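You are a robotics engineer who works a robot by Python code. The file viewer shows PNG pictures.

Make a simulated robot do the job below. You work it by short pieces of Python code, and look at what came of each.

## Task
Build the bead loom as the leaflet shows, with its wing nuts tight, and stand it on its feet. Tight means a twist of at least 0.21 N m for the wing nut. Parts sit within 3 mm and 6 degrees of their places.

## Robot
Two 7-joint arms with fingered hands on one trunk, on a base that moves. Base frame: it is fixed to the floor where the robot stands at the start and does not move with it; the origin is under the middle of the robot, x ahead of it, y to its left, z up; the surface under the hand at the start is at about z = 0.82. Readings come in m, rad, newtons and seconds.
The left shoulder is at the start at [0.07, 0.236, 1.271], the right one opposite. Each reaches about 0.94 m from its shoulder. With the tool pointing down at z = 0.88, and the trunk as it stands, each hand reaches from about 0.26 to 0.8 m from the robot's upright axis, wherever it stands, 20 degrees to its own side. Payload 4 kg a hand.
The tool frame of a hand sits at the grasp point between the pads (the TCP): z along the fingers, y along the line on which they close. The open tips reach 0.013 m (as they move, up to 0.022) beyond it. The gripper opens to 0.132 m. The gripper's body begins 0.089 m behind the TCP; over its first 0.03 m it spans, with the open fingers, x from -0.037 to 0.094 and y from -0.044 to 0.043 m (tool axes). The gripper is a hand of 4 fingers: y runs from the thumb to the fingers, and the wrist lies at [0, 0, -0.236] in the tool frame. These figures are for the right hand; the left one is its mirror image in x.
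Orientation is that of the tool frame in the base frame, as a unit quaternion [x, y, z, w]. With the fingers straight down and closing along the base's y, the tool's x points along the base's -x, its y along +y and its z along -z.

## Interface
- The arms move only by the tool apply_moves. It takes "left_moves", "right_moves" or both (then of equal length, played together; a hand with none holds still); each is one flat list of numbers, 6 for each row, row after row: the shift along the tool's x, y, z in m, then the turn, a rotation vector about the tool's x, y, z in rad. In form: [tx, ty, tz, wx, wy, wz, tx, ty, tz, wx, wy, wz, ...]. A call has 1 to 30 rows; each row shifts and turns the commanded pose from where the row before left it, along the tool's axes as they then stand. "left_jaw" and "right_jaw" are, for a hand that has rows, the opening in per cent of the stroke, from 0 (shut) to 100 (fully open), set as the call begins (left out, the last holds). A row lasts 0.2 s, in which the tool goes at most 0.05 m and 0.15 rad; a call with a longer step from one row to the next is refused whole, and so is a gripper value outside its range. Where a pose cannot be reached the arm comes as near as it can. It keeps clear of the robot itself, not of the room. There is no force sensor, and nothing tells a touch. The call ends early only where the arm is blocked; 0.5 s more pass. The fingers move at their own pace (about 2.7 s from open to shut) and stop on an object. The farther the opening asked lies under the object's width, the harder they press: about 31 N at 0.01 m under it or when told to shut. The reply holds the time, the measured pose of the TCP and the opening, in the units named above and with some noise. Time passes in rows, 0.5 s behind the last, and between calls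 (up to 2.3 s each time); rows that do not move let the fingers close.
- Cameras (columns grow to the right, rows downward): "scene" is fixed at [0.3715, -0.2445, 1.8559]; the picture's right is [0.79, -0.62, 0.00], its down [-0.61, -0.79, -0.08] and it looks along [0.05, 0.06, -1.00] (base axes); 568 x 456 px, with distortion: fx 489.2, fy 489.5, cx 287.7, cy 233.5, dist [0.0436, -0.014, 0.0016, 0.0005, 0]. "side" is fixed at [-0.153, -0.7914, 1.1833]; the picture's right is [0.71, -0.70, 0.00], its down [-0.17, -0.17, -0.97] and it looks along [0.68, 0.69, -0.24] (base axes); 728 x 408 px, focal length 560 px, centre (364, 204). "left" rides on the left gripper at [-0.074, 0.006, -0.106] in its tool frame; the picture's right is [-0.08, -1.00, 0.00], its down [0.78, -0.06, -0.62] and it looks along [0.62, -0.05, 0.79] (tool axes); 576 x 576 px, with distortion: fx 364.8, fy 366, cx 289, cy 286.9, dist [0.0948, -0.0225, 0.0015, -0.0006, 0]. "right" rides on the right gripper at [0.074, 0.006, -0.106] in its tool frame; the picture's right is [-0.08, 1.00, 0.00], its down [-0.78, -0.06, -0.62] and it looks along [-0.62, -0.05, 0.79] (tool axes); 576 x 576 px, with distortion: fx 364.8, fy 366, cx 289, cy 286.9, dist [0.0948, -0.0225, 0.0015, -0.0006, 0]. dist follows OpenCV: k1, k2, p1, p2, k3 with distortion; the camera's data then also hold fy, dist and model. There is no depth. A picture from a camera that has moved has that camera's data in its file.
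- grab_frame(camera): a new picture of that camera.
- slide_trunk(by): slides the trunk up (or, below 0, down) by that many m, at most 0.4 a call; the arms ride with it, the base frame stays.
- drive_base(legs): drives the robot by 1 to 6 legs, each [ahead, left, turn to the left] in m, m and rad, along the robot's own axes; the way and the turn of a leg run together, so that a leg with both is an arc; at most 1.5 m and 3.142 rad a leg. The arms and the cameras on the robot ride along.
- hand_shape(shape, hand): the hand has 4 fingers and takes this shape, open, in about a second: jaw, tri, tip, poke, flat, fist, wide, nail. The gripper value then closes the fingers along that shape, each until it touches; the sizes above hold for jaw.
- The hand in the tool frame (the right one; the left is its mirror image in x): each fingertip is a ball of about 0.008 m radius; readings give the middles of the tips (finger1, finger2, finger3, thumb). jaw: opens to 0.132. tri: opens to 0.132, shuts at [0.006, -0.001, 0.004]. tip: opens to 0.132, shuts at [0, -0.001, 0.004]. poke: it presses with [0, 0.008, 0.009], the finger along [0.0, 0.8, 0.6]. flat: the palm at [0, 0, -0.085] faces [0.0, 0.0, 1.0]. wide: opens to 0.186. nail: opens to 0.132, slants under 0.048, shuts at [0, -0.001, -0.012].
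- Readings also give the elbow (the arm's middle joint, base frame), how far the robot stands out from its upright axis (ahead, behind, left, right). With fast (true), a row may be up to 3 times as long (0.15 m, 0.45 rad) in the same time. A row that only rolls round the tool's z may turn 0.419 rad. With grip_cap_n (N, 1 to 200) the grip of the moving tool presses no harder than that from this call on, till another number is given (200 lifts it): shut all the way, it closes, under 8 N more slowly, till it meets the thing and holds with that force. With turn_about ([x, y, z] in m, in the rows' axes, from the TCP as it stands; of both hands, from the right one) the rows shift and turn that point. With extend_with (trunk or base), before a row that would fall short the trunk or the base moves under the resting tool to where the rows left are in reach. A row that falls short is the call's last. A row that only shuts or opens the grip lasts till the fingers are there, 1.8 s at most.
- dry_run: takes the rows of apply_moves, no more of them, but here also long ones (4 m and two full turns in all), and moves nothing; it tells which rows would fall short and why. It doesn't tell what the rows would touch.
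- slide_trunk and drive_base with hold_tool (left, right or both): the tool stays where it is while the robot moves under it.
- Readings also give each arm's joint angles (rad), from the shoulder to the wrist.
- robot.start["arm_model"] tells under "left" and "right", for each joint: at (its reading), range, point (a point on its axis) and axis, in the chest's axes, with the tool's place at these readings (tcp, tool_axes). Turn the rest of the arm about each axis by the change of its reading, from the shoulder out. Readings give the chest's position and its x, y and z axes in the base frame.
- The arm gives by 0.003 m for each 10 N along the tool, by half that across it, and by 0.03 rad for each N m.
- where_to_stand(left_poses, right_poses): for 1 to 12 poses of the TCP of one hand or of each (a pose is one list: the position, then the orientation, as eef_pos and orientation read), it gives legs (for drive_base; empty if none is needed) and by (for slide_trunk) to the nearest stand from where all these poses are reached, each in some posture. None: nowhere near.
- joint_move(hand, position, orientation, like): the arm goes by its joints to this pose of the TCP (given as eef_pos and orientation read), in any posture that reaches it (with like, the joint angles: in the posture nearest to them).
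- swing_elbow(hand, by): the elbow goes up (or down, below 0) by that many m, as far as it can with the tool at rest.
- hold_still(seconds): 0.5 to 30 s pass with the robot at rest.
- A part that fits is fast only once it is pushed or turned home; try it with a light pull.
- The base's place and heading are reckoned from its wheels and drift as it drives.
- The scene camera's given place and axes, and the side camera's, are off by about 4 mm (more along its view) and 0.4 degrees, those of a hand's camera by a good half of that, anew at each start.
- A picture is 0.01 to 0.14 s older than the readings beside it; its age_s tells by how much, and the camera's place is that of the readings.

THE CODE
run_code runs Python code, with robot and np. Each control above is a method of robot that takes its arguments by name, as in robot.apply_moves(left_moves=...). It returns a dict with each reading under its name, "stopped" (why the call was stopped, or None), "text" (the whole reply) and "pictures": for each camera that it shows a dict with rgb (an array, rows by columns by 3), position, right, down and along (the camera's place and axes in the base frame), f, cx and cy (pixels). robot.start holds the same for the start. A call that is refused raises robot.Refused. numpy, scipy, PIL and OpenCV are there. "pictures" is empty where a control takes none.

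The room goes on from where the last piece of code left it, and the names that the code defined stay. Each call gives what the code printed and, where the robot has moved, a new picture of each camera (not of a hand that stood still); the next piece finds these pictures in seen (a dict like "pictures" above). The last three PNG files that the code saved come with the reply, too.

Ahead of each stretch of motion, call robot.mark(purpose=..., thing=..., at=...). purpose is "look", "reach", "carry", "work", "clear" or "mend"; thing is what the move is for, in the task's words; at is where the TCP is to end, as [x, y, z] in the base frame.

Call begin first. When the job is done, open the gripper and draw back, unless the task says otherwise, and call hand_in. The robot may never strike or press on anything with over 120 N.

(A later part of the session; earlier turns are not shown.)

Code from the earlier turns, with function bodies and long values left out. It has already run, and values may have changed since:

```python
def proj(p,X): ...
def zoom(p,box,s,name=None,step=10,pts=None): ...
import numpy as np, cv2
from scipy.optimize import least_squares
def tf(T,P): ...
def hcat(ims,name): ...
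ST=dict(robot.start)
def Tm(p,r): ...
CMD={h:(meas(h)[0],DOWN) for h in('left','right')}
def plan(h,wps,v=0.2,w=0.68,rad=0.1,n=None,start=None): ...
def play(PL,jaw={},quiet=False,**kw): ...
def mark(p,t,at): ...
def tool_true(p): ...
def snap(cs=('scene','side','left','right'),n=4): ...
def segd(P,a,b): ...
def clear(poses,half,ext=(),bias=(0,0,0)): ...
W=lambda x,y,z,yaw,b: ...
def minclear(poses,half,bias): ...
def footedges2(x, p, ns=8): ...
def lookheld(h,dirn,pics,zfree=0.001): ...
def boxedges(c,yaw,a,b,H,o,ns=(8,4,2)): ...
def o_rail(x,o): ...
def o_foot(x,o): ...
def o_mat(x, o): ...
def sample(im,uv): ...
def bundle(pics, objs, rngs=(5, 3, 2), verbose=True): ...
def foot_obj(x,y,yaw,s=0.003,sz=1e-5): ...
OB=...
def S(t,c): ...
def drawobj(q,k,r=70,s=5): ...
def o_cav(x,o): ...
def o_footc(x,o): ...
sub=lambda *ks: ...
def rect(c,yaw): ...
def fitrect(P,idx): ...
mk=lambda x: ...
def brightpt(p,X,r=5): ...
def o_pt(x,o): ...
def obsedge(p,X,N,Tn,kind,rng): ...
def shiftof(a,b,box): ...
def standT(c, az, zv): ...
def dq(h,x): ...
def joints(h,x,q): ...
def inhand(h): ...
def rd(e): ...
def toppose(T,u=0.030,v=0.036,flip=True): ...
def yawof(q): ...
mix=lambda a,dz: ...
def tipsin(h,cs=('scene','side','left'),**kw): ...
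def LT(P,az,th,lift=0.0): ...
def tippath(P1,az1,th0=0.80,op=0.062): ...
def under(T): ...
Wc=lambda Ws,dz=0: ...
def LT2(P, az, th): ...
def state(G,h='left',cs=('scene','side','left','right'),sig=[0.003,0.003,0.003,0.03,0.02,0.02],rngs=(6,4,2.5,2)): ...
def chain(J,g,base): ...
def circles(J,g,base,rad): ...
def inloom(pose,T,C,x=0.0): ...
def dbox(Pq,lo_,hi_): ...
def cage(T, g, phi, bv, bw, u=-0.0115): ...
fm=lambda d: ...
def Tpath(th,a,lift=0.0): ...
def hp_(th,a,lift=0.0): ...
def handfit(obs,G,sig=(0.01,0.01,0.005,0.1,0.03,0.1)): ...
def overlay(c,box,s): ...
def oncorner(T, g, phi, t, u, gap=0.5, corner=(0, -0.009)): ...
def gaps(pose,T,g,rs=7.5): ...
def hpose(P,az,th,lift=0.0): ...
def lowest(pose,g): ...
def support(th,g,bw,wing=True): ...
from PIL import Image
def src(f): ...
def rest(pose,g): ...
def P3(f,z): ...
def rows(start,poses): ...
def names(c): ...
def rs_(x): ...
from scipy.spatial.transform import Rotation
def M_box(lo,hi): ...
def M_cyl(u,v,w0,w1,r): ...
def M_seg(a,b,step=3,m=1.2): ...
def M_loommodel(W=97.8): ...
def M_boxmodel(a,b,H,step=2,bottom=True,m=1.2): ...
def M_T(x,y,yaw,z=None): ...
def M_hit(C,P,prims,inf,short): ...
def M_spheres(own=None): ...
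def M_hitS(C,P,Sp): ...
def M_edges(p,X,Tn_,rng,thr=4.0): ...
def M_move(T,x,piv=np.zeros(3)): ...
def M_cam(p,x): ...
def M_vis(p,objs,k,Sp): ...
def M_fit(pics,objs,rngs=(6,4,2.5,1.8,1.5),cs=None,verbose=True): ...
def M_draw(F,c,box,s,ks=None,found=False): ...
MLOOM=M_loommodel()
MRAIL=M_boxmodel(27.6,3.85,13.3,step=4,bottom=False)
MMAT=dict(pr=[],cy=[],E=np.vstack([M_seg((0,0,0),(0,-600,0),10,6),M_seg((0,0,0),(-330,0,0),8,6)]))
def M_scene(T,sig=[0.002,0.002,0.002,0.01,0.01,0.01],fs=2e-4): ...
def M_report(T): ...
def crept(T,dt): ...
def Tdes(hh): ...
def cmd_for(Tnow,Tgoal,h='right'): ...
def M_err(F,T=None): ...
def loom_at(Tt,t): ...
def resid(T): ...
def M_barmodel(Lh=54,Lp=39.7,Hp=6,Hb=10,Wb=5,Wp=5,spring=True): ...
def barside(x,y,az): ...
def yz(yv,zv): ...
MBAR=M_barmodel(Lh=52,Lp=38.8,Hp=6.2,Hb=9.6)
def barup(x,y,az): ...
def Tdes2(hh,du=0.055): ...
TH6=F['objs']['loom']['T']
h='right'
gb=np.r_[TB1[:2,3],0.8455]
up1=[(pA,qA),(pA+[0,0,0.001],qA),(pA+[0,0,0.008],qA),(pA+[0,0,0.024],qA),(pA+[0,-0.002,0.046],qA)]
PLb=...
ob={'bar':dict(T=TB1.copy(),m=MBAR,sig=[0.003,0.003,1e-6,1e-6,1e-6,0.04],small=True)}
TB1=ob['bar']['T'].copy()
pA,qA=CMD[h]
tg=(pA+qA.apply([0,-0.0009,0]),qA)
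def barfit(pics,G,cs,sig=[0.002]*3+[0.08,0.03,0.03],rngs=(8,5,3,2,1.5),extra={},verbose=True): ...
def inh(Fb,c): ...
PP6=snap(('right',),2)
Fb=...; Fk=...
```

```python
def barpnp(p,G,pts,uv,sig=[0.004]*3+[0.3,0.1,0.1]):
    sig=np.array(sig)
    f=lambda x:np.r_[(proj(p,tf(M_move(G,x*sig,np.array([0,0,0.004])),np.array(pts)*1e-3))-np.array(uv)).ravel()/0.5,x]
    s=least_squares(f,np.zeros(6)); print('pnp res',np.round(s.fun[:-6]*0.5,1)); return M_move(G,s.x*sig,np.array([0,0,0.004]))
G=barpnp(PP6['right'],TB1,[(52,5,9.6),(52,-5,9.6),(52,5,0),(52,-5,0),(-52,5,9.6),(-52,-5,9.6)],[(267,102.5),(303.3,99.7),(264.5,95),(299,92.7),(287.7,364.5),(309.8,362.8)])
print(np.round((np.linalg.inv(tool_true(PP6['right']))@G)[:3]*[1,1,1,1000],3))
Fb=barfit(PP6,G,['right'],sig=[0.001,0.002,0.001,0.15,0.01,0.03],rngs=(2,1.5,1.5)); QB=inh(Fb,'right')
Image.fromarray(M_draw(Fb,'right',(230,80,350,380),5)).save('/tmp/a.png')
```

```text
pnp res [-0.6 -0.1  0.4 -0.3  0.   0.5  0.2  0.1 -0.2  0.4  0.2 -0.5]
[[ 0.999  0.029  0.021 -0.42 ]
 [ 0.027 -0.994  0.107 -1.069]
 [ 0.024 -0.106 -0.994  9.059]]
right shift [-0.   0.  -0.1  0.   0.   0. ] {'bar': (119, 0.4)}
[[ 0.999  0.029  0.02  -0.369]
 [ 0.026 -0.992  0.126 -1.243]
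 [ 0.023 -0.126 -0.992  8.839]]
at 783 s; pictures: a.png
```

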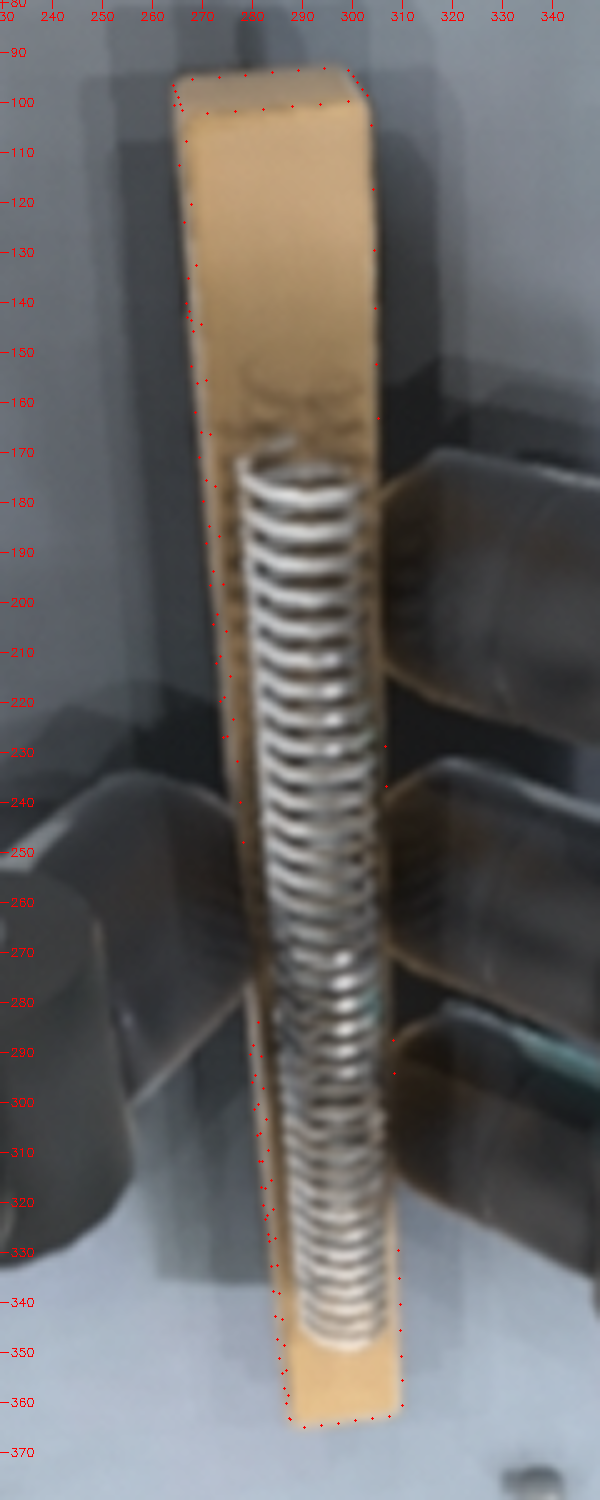

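```python
def M_fixed(T,sig=[0.001,0.001,0.0003,0.002,0.004,0.001]):
    ob={'loom':dict(T=T.copy(),m=MLOOM,sig=sig,piv=np.array([0,0.03,-0.049]))}
    for k in ('railL','railR'): ob[k]=dict(T=M_T(*OB[k]['x'][:3]),m=MRAIL,small=True)
    ob['mat']=dict(T=M_T(*OB['mat']['x']),m=MMAT)
    return ob
pics={c:S(782.0,c) for c in ('left','side','scene','right')}
F=M_fit(pics,M_fixed(TH6)); TLF=F['objs']['loom']['T'].copy(); M_report(TLF)
def barT(TL,u,v,sgn=1):
    B=np.eye(4); B[:3,0]=[0,0,sgn]; B[:3,2]=[0,1,0]; B[:3,1]=np.cross(B[:3,2],B[:3,0]); B[:3,3]=[u*1e-3,v*1e-3,-0.0489]; return TL@B
Bnow=tool_true(PP6['right'])@QB
hov=cmd_for(Bnow,barT(TLF,124,88)); print(hov[0],hov[1].as_matrix())
pA,qA=CMD[h]
def slerp(a,b,t): return a*Rotation.from_rotvec((a.inv()*b).as_rotvec()*t)
PLc=[(pA+[0,0,0.006],qA),(pA+[0,0,0.016],qA)]
PLc+=plan(h,[(pA+[0,0.005,0.065],slerp(qA,hov[1],0.25)),(np.array([0.561,-0.345,0.957]),slerp(qA,hov[1],0.55)),(hov[0]+[0,0,0.013],hov[1])],v=0.16,rad=0.03,start=PLc[-1])
PLc+=[(hov[0]+[0,0,0.006],hov[1]),hov]
for ps in PLc:
    Bq=np.linalg.inv(TLF)@Tm(*ps)@np.linalg.inv(Tm(*CMD[h]))@Bnow
    print(np.round(ps[0],3),np.round(tf(Bq,np.array([[-0.052,0,0],[0.052,0,0],[0,0,-0.0062]]))*1000).tolist())
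print(dq(h,PLc))
```

```text
left shift [-0.1 -0.5  0.2 -0.9 -0.7 -1. ] {'loom': (197, 0.2), 'railL': (39, 0.1), 'mat': (31, 0.25)}
side shift [-0.  -0.1 -0.1 -0.1  0.3  0. ] {'loom': (654, 0.17), 'mat': (39, 0.24)}
scene shift [ 0.   0.  -0.   0.1  0.   0. ] {'loom': (687, 0.19), 'railL': (39, 0.09), 'railR': (25, 0.33), 'mat': (85, 0.12)}
right shift [ 0.1 -0.4 -0.8 -0.1  1.  -1.7] {'loom': (56, 0.35), 'mat': (9, 0.28)}
tabs NL NR FL FR [[0.5407, -0.0252], [0.5217, -0.2444], [0.6292, -0.0328], [0.6102, -0.252]] h [2.5 2.4 2.6 2.5] az -0.0865
[ 0.5626 -0.2643  0.9432] [[-0.9978  0.0647 -0.0159]
 [ 0.0622  0.9899  0.1277]
 [ 0.024   0.1264 -0.9917]]
[ 0.56  -0.395  0.852] [[203.0, -2.0, -56.0], [307.0, -5.0, -53.0], [255.0, -10.0, -55.0]]
[ 0.56  -0.395  0.862] [[203.0, 8.0, -56.0], [307.0, 5.0, -53.0], [255.0, 0.0, -55.0]]
[ 0.56  -0.394  0.876] [[202.0, 23.0, -62.0], [305.0, 19.0, -47.0], [253.0, 15.0, -55.0]]
[ 0.56  -0.392  0.893] [[201.0, 39.0, -68.0], [301.0, 35.0, -41.0], [251.0, 31.0, -55.0]]
[ 0.56  -0.39   0.909] [[201.0, 56.0, -75.0], [297.0, 51.0, -34.0], [249.0, 47.0, -55.0]]
[ 0.56  -0.378  0.923] [[193.0, 70.0, -81.0], [282.0, 65.0, -28.0], [237.0, 61.0, -55.0]]
[ 0.56  -0.365  0.936] [[183.0, 83.0, -86.0], [265.0, 79.0, -21.0], [224.0, 75.0, -54.0]]
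[ 0.561 -0.352  0.949] [[175.0, 96.0, -91.0], [248.0, 92.0, -16.0], [212.0, 88.0, -54.0]]
[ 0.561 -0.339  0.957] [[167.0, 104.0, -94.0], [229.0, 100.0, -11.0], [198.0, 96.0, -53.0]]
[ 0.561 -0.323  0.957] [[157.0, 103.0, -97.0], [207.0, 100.0, -6.0], [182.0, 95.0, -52.0]]
[ 0.562 -0.307  0.957] [[148.0, 103.0, -100.0], [185.0, 100.0, -3.0], [167.0, 95.0, -51.0]]
[ 0.562 -0.292  0.956] [[139.0, 102.0, -101.0], [164.0, 100.0, 0.0], [152.0, 95.0, -50.0]]
[ 0.562 -0.277  0.956] [[131.0, 102.0, -101.0], [143.0, 101.0, 2.0], [137.0, 95.0, -50.0]]
[ 0.563 -0.264  0.956] [[124.0, 101.0, -101.0], [124.0, 101.0, 3.0], [124.0, 95.0, -49.0]]
[ 0.563 -0.264  0.949] [[124.0, 94.0, -101.0], [124.0, 94.0, 3.0], [124.0, 88.0, -49.0]]
[ 0.563 -0.264  0.943] [[124.0, 88.0, -101.0], [124.0, 88.0, 3.0], [124.0, 82.0, -49.0]]
every row is in reach
at 783 s; pictures: scene, side
```

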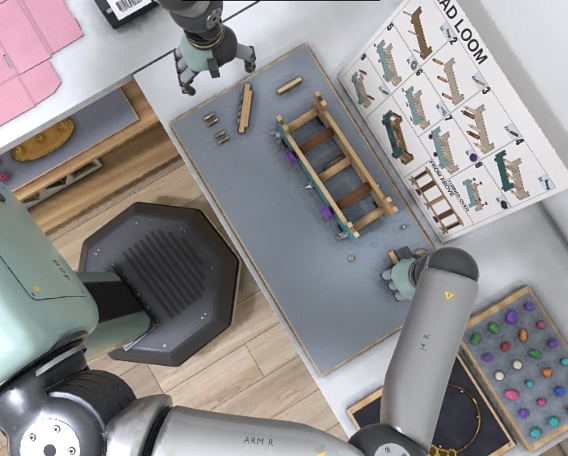

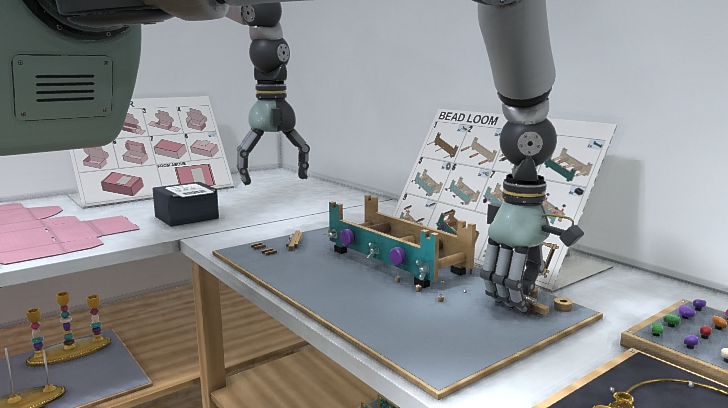

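```python
mark('carry','spring bar',hov[0])
r=play({h:PLc})
PP7=snap(('right','side','left'),2); print(ST['right_fingertips'])
Image.fromarray(zoom(PP7['right'],(190,40,400,420),3,pts=tf(tool_true(PP7['right'])@QB,MBAR['E'][:,:3]))).save('/tmp/a.png')
```

```text
t 787.1 rows 16
right pos [ 0.5615 -0.2636  0.9415] err mm [-1.1  0.7 -1.7] rot err mrad [4.9 3.6 3.8] open 0.0084 j [ 1.78  0.79 -1.95  1.61 -1.25  0.24  0.89]
[[0.023, 0.0114, 0.0035], [0.0, 0.0091, 0.0054], [-0.0232, 0.0102, 0.0055], [0.0, -0.0132, 0.0037]]
at 787 s; pictures: scene, right, side, a.png
```

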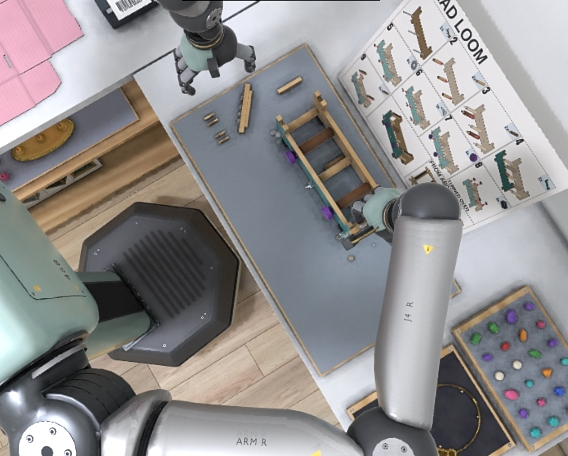

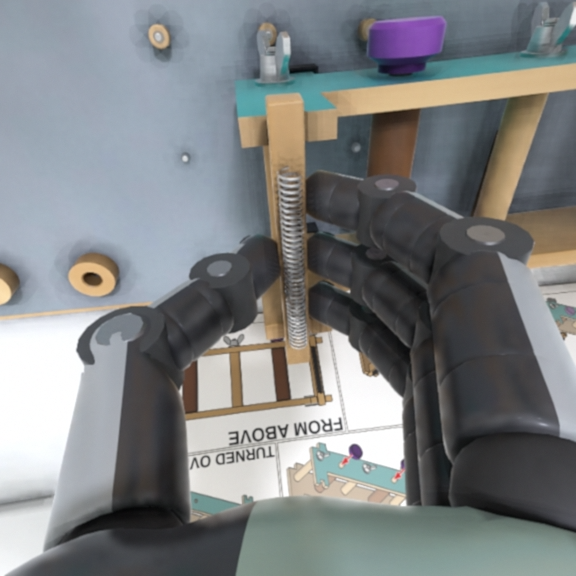

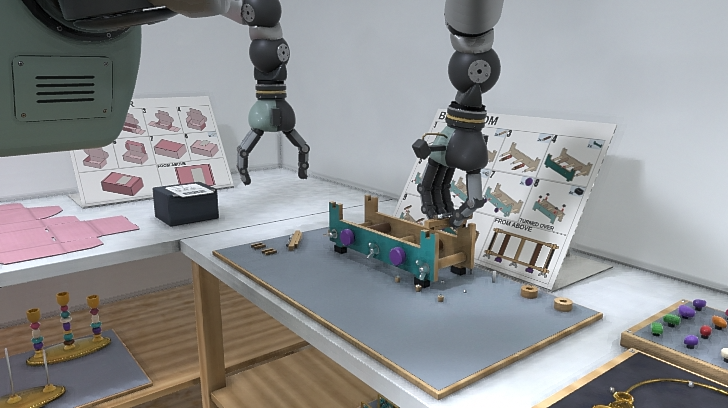

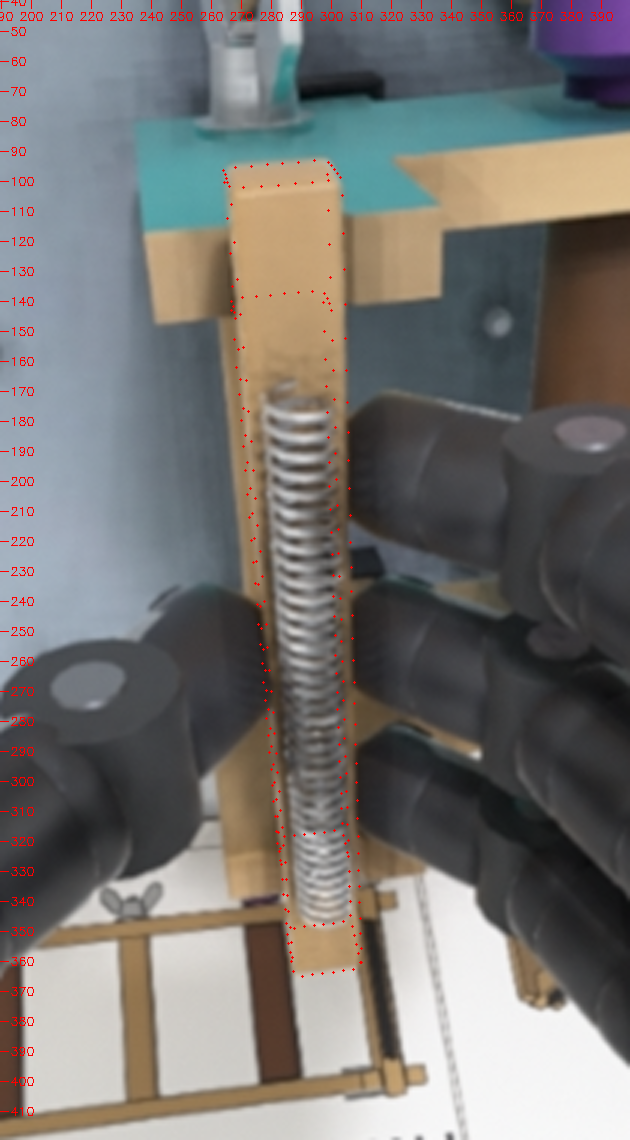

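```python
def bar_vs_loom(pics,hh,Q,u0,cs,TL,sigb=[0.0005,0.0005,0.0005,0.03,0.006,0.006],rngs=(4,2.5,1.5,1.5),sgn=1,sigl=[4e-4,2e-4,4e-4,0.001,0.002,0.001]):
    ob=M_fixed(TL,sig=sigl)
    # first place the hand camera by the loom, then fit the bar that rides with it
    ob['bar']=dict(T=tool_true(pics[hh])@Q,m=MBAR,nofit=True,small=True)
    F1=M_fit(pics,ob,rngs=(7,4,2.5,1.5),cs=cs,verbose=False)
    p2={c:dict(F1['C'][c]) for c in cs}
    D=np.eye(4);Ra=np.c_[p2[hh]['right'],p2[hh]['down'],p2[hh]['along']]@np.linalg.inv(np.c_[pics[hh]['right'],pics[hh]['down'],pics[hh]['along']])
    D[:3,:3]=Ra;D[:3,3]=p2[hh]['position']-Ra@np.asarray(pics[hh]['position'])
    ob['bar']=dict(T=D@tool_true(pics[hh])@Q,m=MBAR,sig=sigb,small=True,piv=np.array([0,0,0.004]))
    F2=M_fit(p2,ob,rngs=rngs,cs=cs)
    F2['Q']=np.linalg.inv(D@tool_true(pics[hh]))@ob['bar']['T']
    Bq=np.linalg.inv(ob['loom']['T'])@ob['bar']['T']
    e=tf(Bq,np.array([[sgn*0.0444,0,0],[-sgn*0.0444,0,0],[0,0,0]]))*1000
    print('teal end du %.2f v %.2f | wood end du %.2f v %.2f | dw %.2f | roll %.3f'%(e[0,0]-u0,e[0,1],e[1,0]-u0,e[1,1],e[2,2]+48.9,Bq[0,2]))
    return F2
F=bar_vs_loom(PP7,'right',QB,124,['right','side'],TLF); print(np.round(F['Q'][:3]*[1,1,1,1000],3))
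hcat([M_draw(F,'right',(200,40,420,400),3),M_draw(F,'side',(405,200,490,260),8)],'/tmp/a.png')
```

```text
right shift [-0.   0.2  0.  -0.8 -0.2 -0.5] {'loom': (128, 0.25), 'mat': (8, 0.12), 'bar': (120, 0.3)}
side shift [-0.  -0.1 -0.1  0.2  0.2 -0. ] {'loom': (632, 0.17), 'mat': (49, 0.2), 'bar': (87, 0.4)}
teal end du 2.48 v 87.10 | wood end du 2.92 v 85.73 | dw 3.80 | roll 0.045
[[ 0.999  0.031  0.014 -0.065]
 [ 0.03  -0.996  0.086 -1.146]
 [ 0.016 -0.086 -0.996  8.64 ]]
at 787 s; pictures: a.png
```

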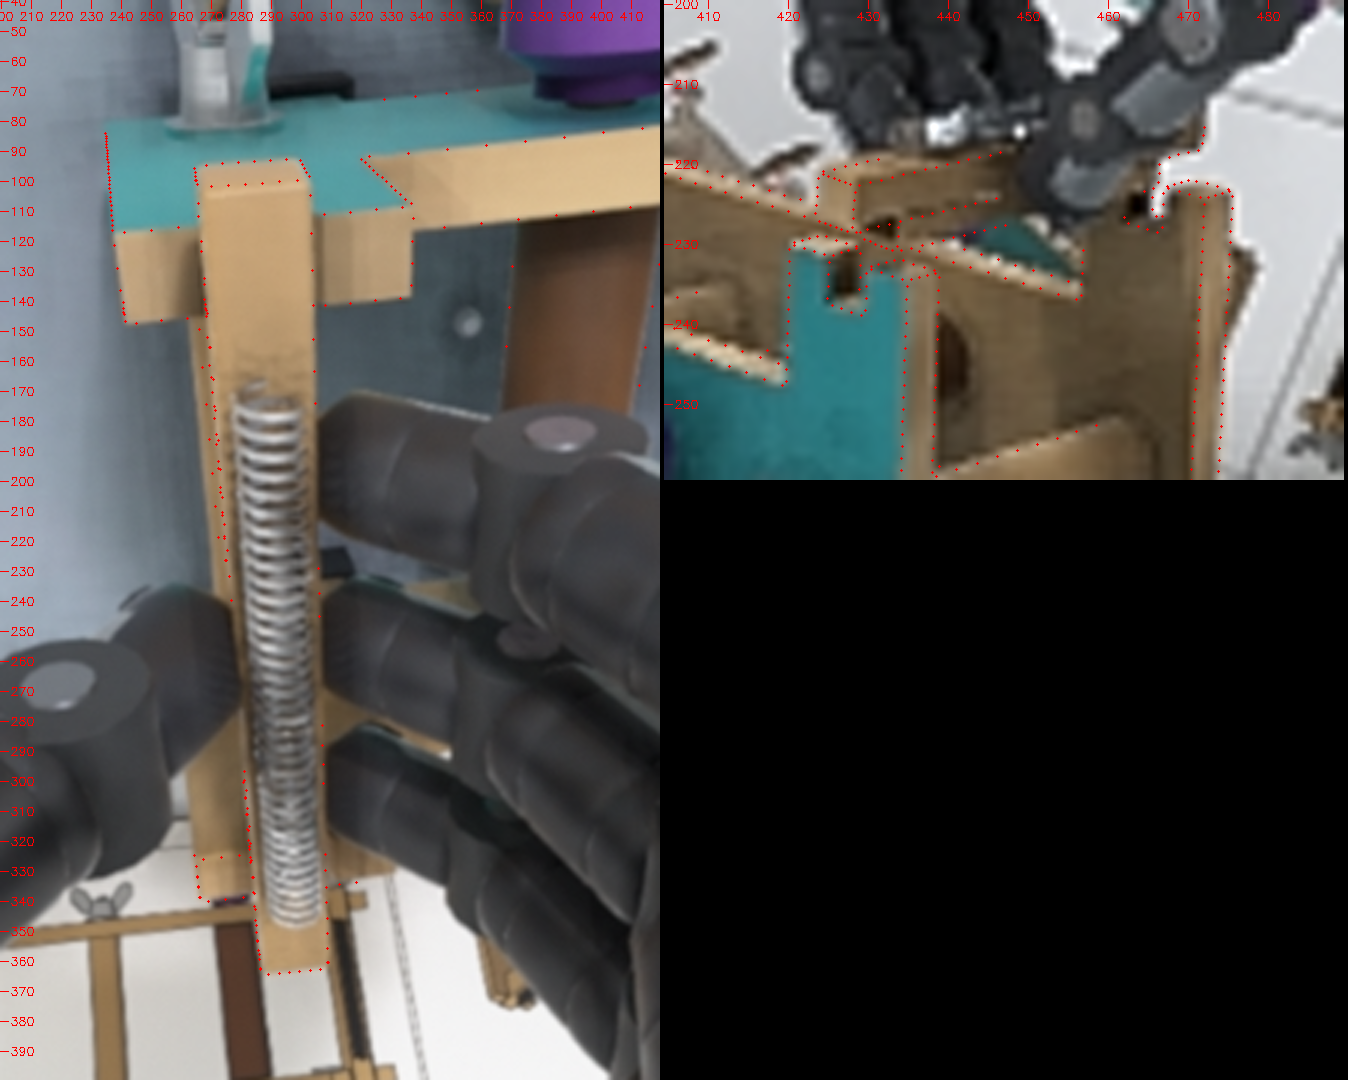

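```python
def barmove(F,hh,u0,v,sgn=1):
    return cmd_for(F['objs']['bar']['T'],barT(F['objs']['loom']['T'],u0,v,sgn),hh)
tg=barmove(F,h,124,85.3); QB=F['Q']
mark('carry','spring bar',tg[0])
r=play({h:[tg]})
PP7=snap(('right','side'),2)
F=bar_vs_loom(PP7,'right',QB,124,['right','side'],TLF)
```

```text
t 787.6 rows 1
right pos [ 0.5652 -0.2591  0.9398] err mm [-1.3  2.3 -2.3] rot err mrad [ 2.2 -1.9  6.1] open 0.0084 j [ 1.78  0.76 -1.96  1.61 -1.26  0.2   0.91]
right shift [-0.1  0.2 -0.1 -0.5 -0.4 -0.3] {'loom': (137, 0.24), 'mat': (9, 0.14), 'bar': (117, 0.33)}
side shift [-0.  -0.  -0.1  0.2  0.2  0. ] {'loom': (637, 0.17), 'mat': (49, 0.22), 'bar': (88, 0.39)}
teal end du -0.57 v 85.77 | wood end du -0.70 v 85.69 | dw 0.21 | roll 0.006
at 788 s; pictures: scene, right, side
```

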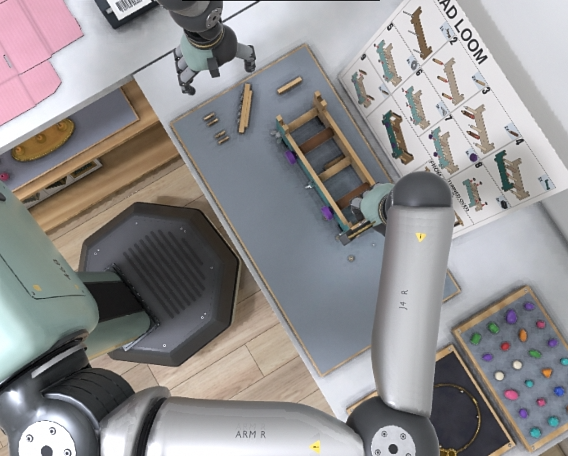

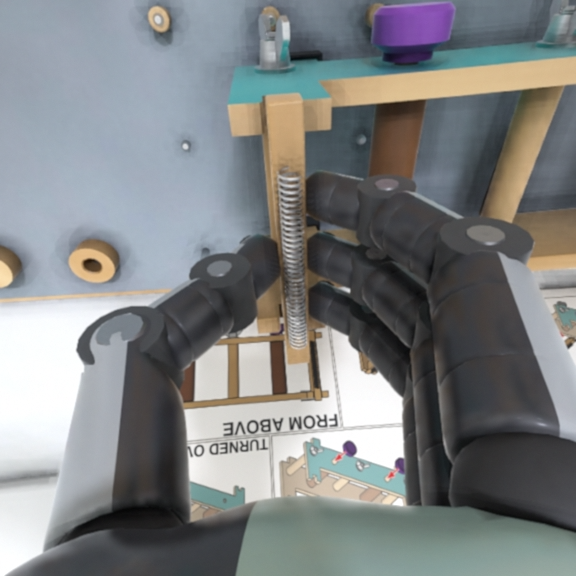

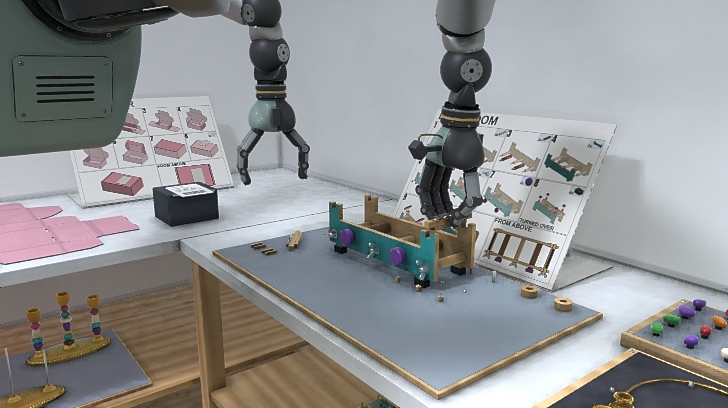

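```python
QB=F['Q']
PLi=[barmove(F,h,124,v) for v in (82.5,79.3)]
mark('carry','spring bar',PLi[-1][0])
r=play({h:PLi})
PP7=snap(('right','side'),2)
F=bar_vs_loom(PP7,'right',QB,124,['right','side'],TLF)
hcat([M_draw(F,'right',(200,60,360,170),6),M_draw(F,'right',(240,300,360,400),6)],'/tmp/a.png')
```

```text
t 788.4 rows 2
right pos [ 0.565  -0.2623  0.9339] err mm [-1.7 -0.3 -1.7] rot err mrad [ 0.4  5.1 -2.2] open 0.0084 j [ 1.77  0.75 -1.96  1.6  -1.26  0.2   0.92]
right shift [-0.1  0.2  0.1 -1.2  0.2 -0.9] {'loom': (125, 0.24), 'mat': (8, 0.06), 'bar': (115, 0.28)}
side shift [-0.  -0.1 -0.1  0.2  0.2 -0. ] {'loom': (606, 0.17), 'mat': (48, 0.22), 'bar': (75, 0.35)}
teal end du -0.06 v 79.98 | wood end du 0.28 v 79.24 | dw -0.18 | roll -0.003
at 788 s; pictures: scene, right, side, a.png
```

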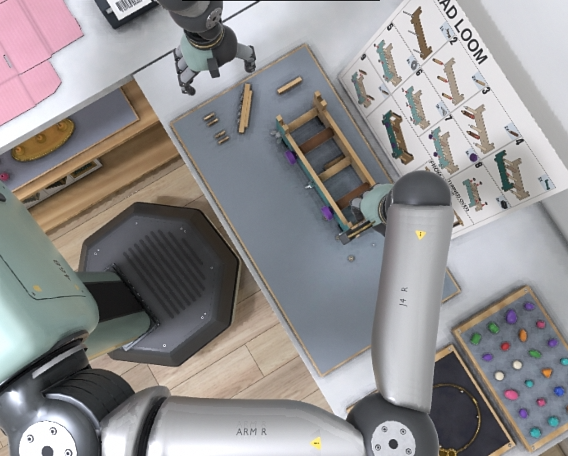

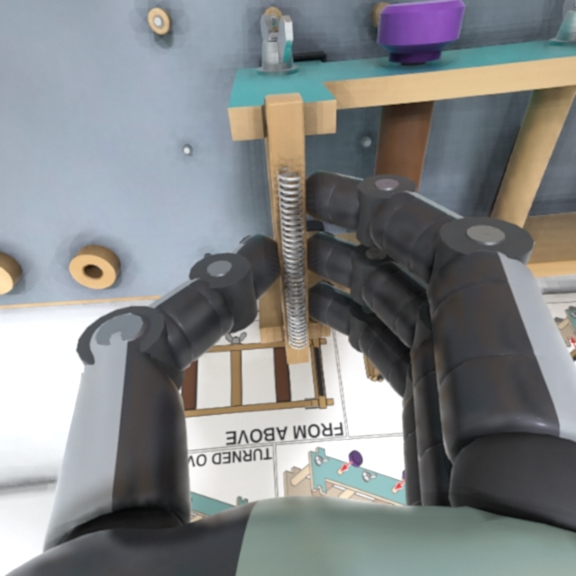

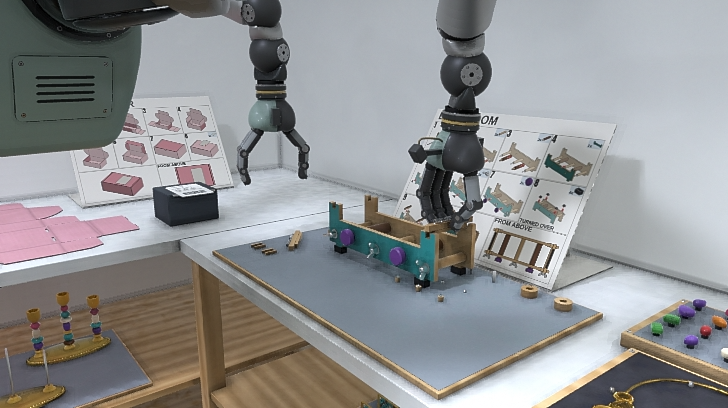

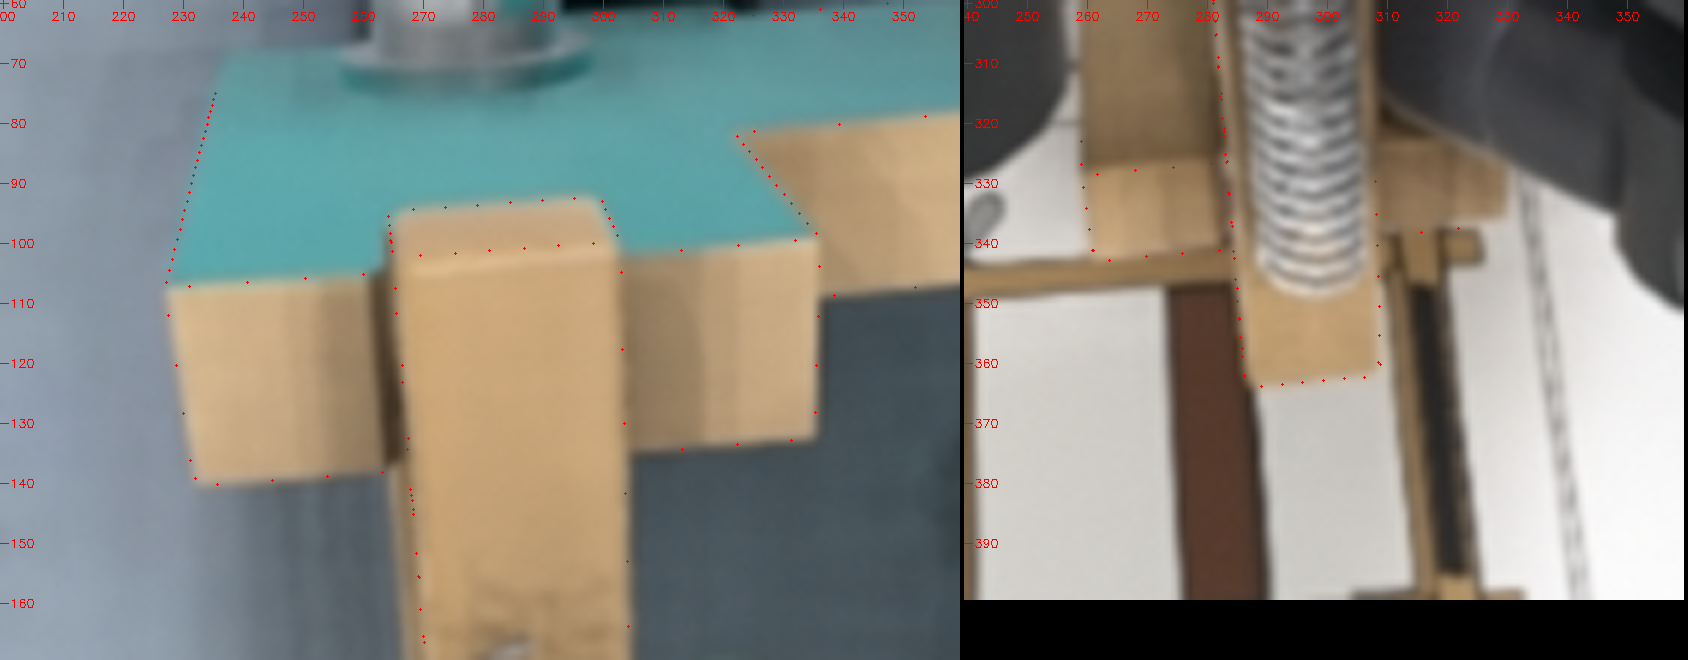

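```python
QB=F['Q']; pA,qA=CMD[h]
PLi=[(pA-[0,0,dz],qA) for dz in (0.002,0.0045,0.007,0.0095,0.012,0.014)]
mark('work','spring bar',PLi[-1][0])
r=play({h:PLi})
PP7=snap(('right','side'),2)
F=bar_vs_loom(PP7,'right',QB,124,['right','side'],TLF,sigb=[0.001,0.001,0.002,0.04,0.02,0.02],rngs=(6,4,2.5,1.5))
print(np.round(F['Q'][:3]*[1,1,1,1000],3), tool_true(PP7['right'])[:3,3]-CMD[h][0])
hcat([M_draw(F,'right',(200,60,360,170),6),M_draw(F,'right',(240,300,360,400),6)],'/tmp/a.png')
Image.fromarray(M_draw(F,'side',(405,200,490,260),10)).save('/tmp/b.png')
```

```text
t 790.1 rows 6
right pos [ 0.5643 -0.2624  0.9217] err mm [-2.4 -0.4  0.1] rot err mrad [ 2.3  2.9 -0.3] open 0.0063 j [ 1.75  0.75 -1.96  1.59 -1.24  0.18  0.91]
right shift [-0.2  0.  -0.1  0.6 -0.7 -0.2] {'loom': (137, 0.26), 'railR': (1, 0.37), 'mat': (6, 0.12), 'bar': (95, 0.23)}
side shift [-0.  -0.  -0.   0.1  0.1  0. ] {'loom': (561, 0.15), 'mat': (48, 0.18), 'bar': (57, 0.25)}
teal end du 0.44 v 68.38 | wood end du 0.59 v 69.41 | dw 0.38 | roll -0.008
[[ 0.999  0.028  0.023  0.129]
 [ 0.026 -0.996  0.087 -1.124]
 [ 0.025 -0.086 -0.996  7.136]] [-0.0015 -0.      0.0004]
at 790 s; pictures: scene, right, side, a.png, b.png
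```

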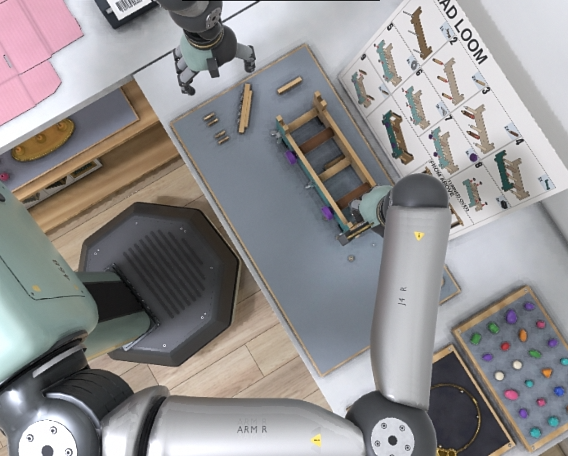

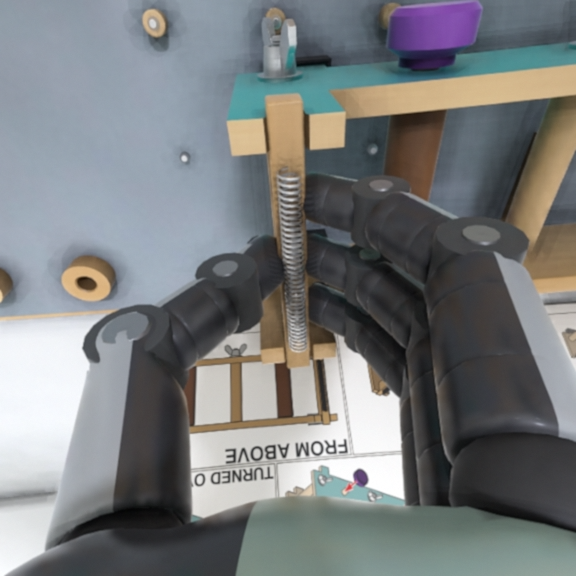

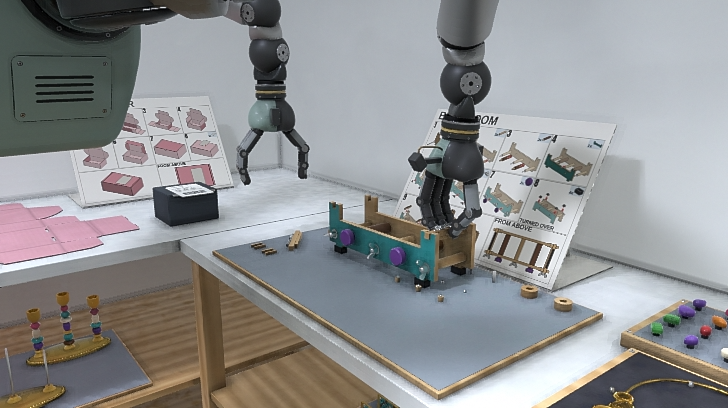

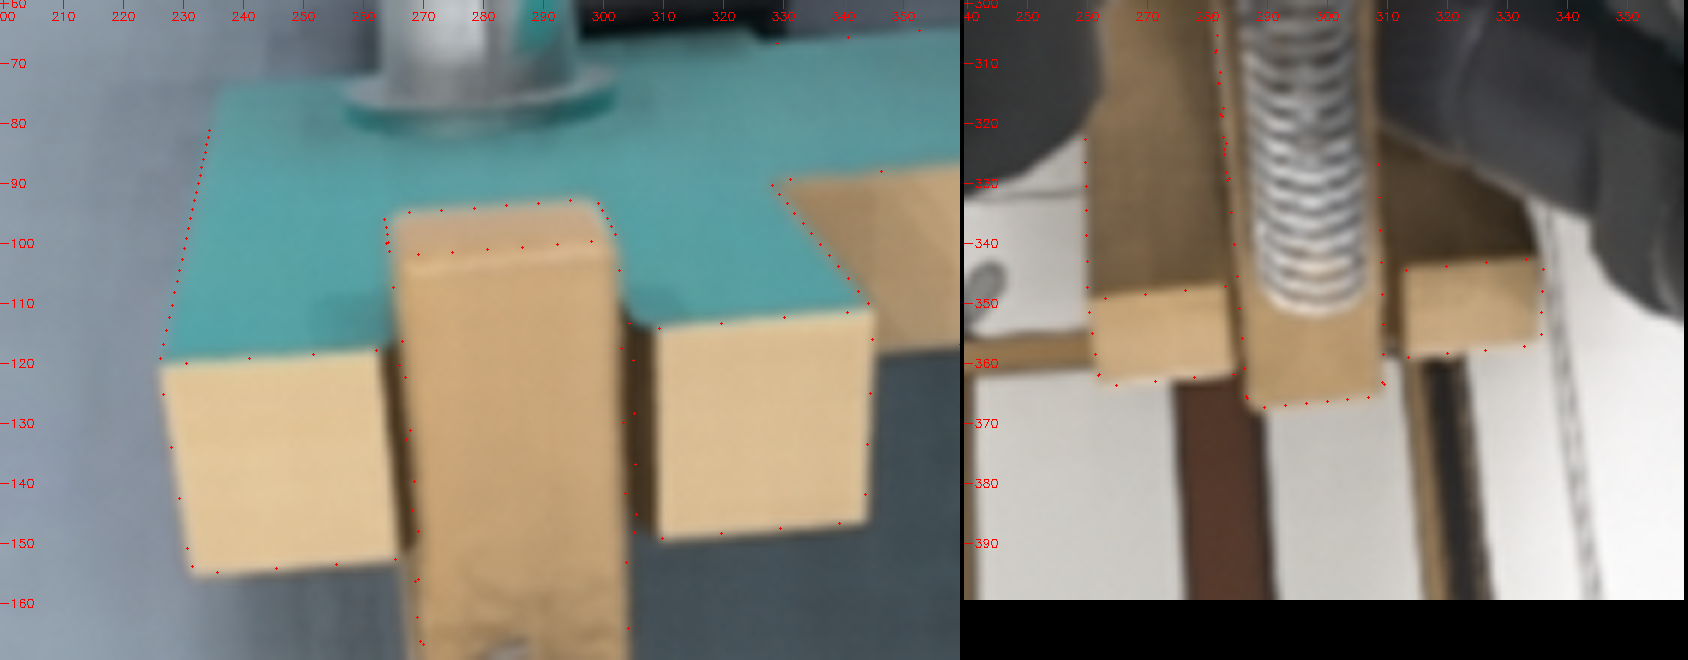

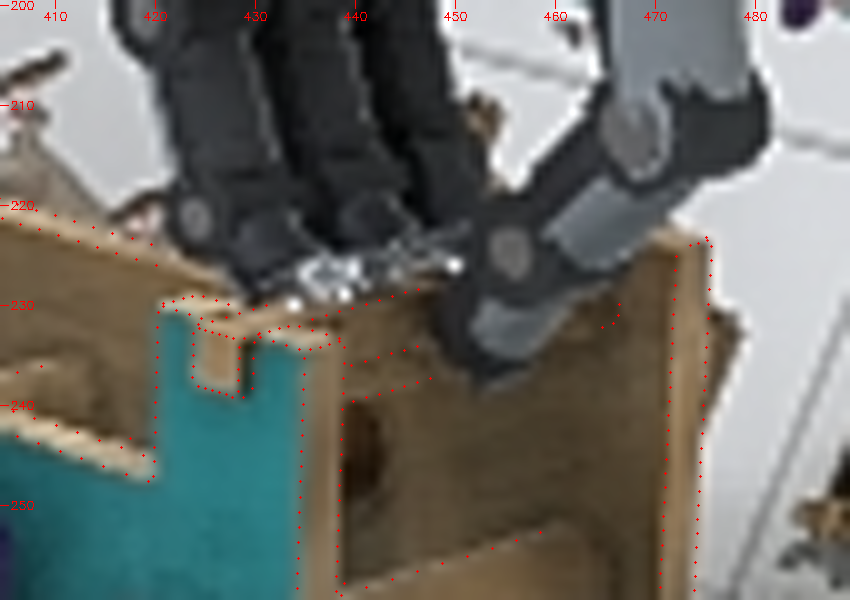

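```python
QB=F['Q']; pA,qA=CMD[h]
PLi=[(pA-[0,0,dz],qA) for dz in (0.002,0.004)]
mark('work','spring bar',PLi[-1][0])
r=play({h:PLi})
PP7=snap(('right','side'),2)
F=bar_vs_loom(PP7,'right',QB,124,['right','side'],TLF,sigb=[0.001,0.001,0.002,0.04,0.02,0.02],rngs=(6,4,2.5,1.5))
print(np.round(F['Q'][:3]*[1,1,1,1000],3), tool_true(PP7['right'])[:3,3]-CMD[h][0])
hcat([M_draw(F,'right',(200,60,360,170),6),M_draw(F,'right',(240,300,360,400),6)],'/tmp/a.png')
```

```text
t 790.8 rows 2
right pos [ 0.5652 -0.2602  0.9174] err mm [-1.5  1.8 -0.2] rot err mrad [ 2.3  2.9 -0.3] open 0.0062 j [ 1.74  0.74 -1.96  1.59 -1.23  0.18  0.91]
right shift [-0.1  0.  -0.1  0.6 -0.4 -0.2] {'loom': (152, 0.28), 'railR': (1, 0.35), 'mat': (6, 0.13), 'bar': (110, 0.25)}
side shift [-0.   0.  -0.   0.2  0.2  0. ] {'loom': (562, 0.15), 'mat': (51, 0.22), 'bar': (50, 0.23)}
teal end du 0.66 v 67.94 | wood end du 0.69 v 67.64 | dw 0.35 | roll -0.039
[[ 1.     0.028  0.007  0.133]
 [ 0.027 -0.993  0.117 -1.717]
 [ 0.01  -0.117 -0.993  4.521]] [-0.0027  0.0011  0.0008]
at 791 s; pictures: scene, right, side, a.png
```

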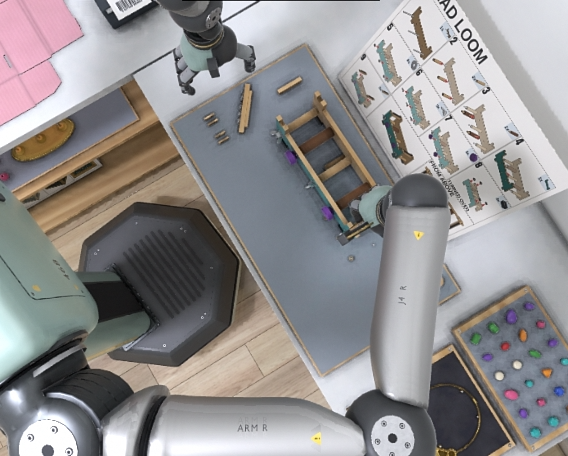

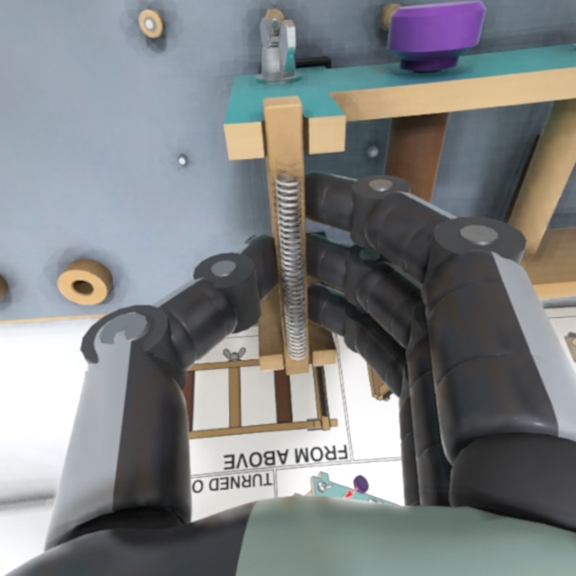

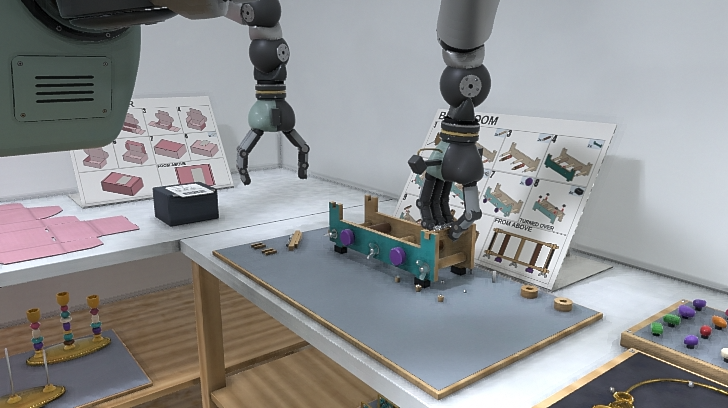

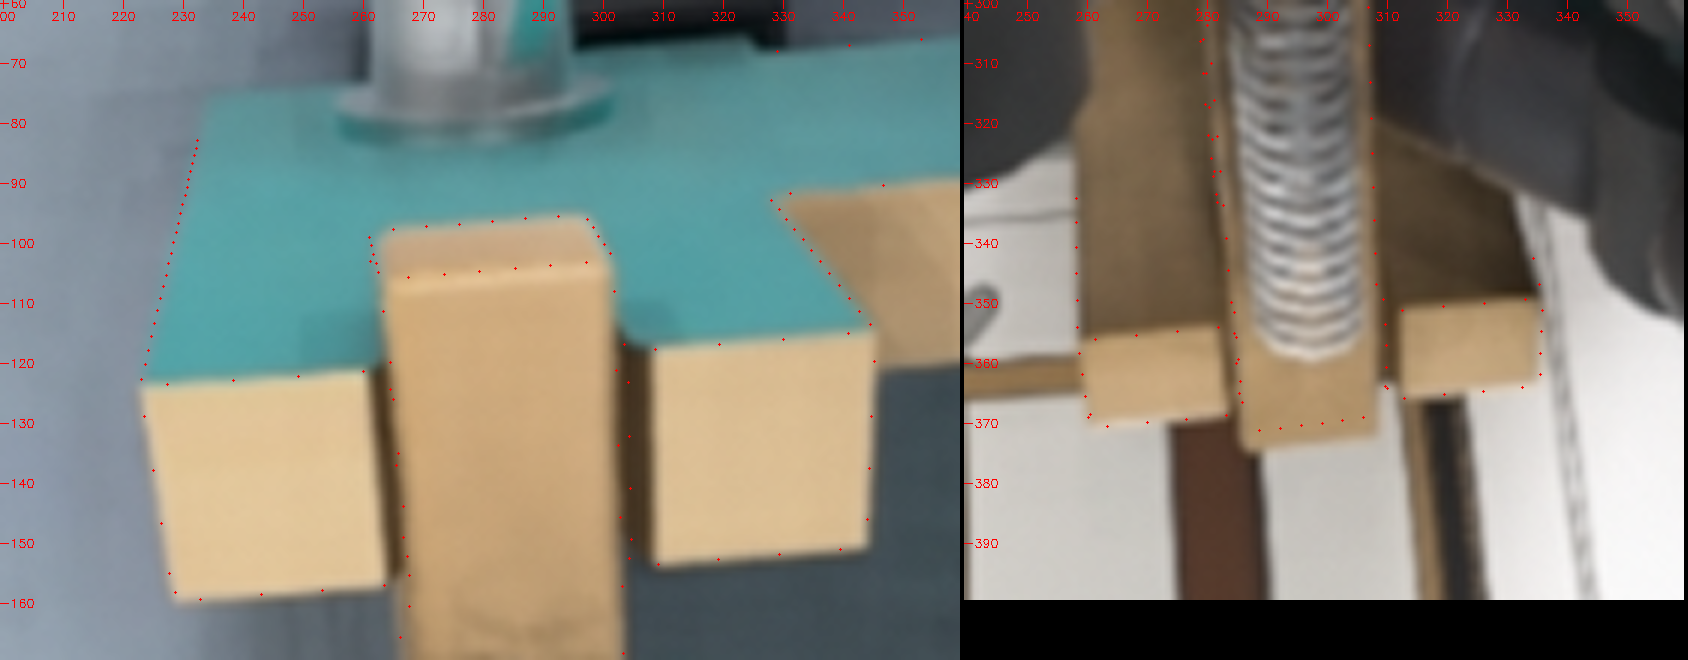

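```python
pA,qA=CMD[h]; Tprev=tool_true(PP7['right']); Bprev=F['objs']['bar']['T'].copy()
PLi=[(pA+[0,0,dz],qA) for dz in (0.002,0.005,0.008)]
mark('work','spring bar',PLi[-1][0])
r=play({h:PLi})
PP8=snap(('right','side'),2)
print(tool_true(PP8['right'])[:3,3]-Tprev[:3,3])
hcat([zoom(PP7['right'],(200,60,360,170),5),zoom(PP8['right'],(200,60,360,170),5)],'/tmp/a.png')
hcat([zoom(PP7['side'],(400,205,490,295),8),zoom(PP8['side'],(400,205,490,295),8)],'/tmp/b.png')
```

```text
t 791.9 rows 3
right pos [ 0.5643 -0.2614  0.9217] err mm [-2.4  0.6 -3.9] rot err mrad [ 2.4  5.  -2.2] open 0.0062 j [ 1.78  0.74 -2.    1.6  -1.23  0.2   0.92]
[ 0.0007 -0.0004  0.0047]
at 792 s; pictures: scene, right, side, a.png, b.png
```

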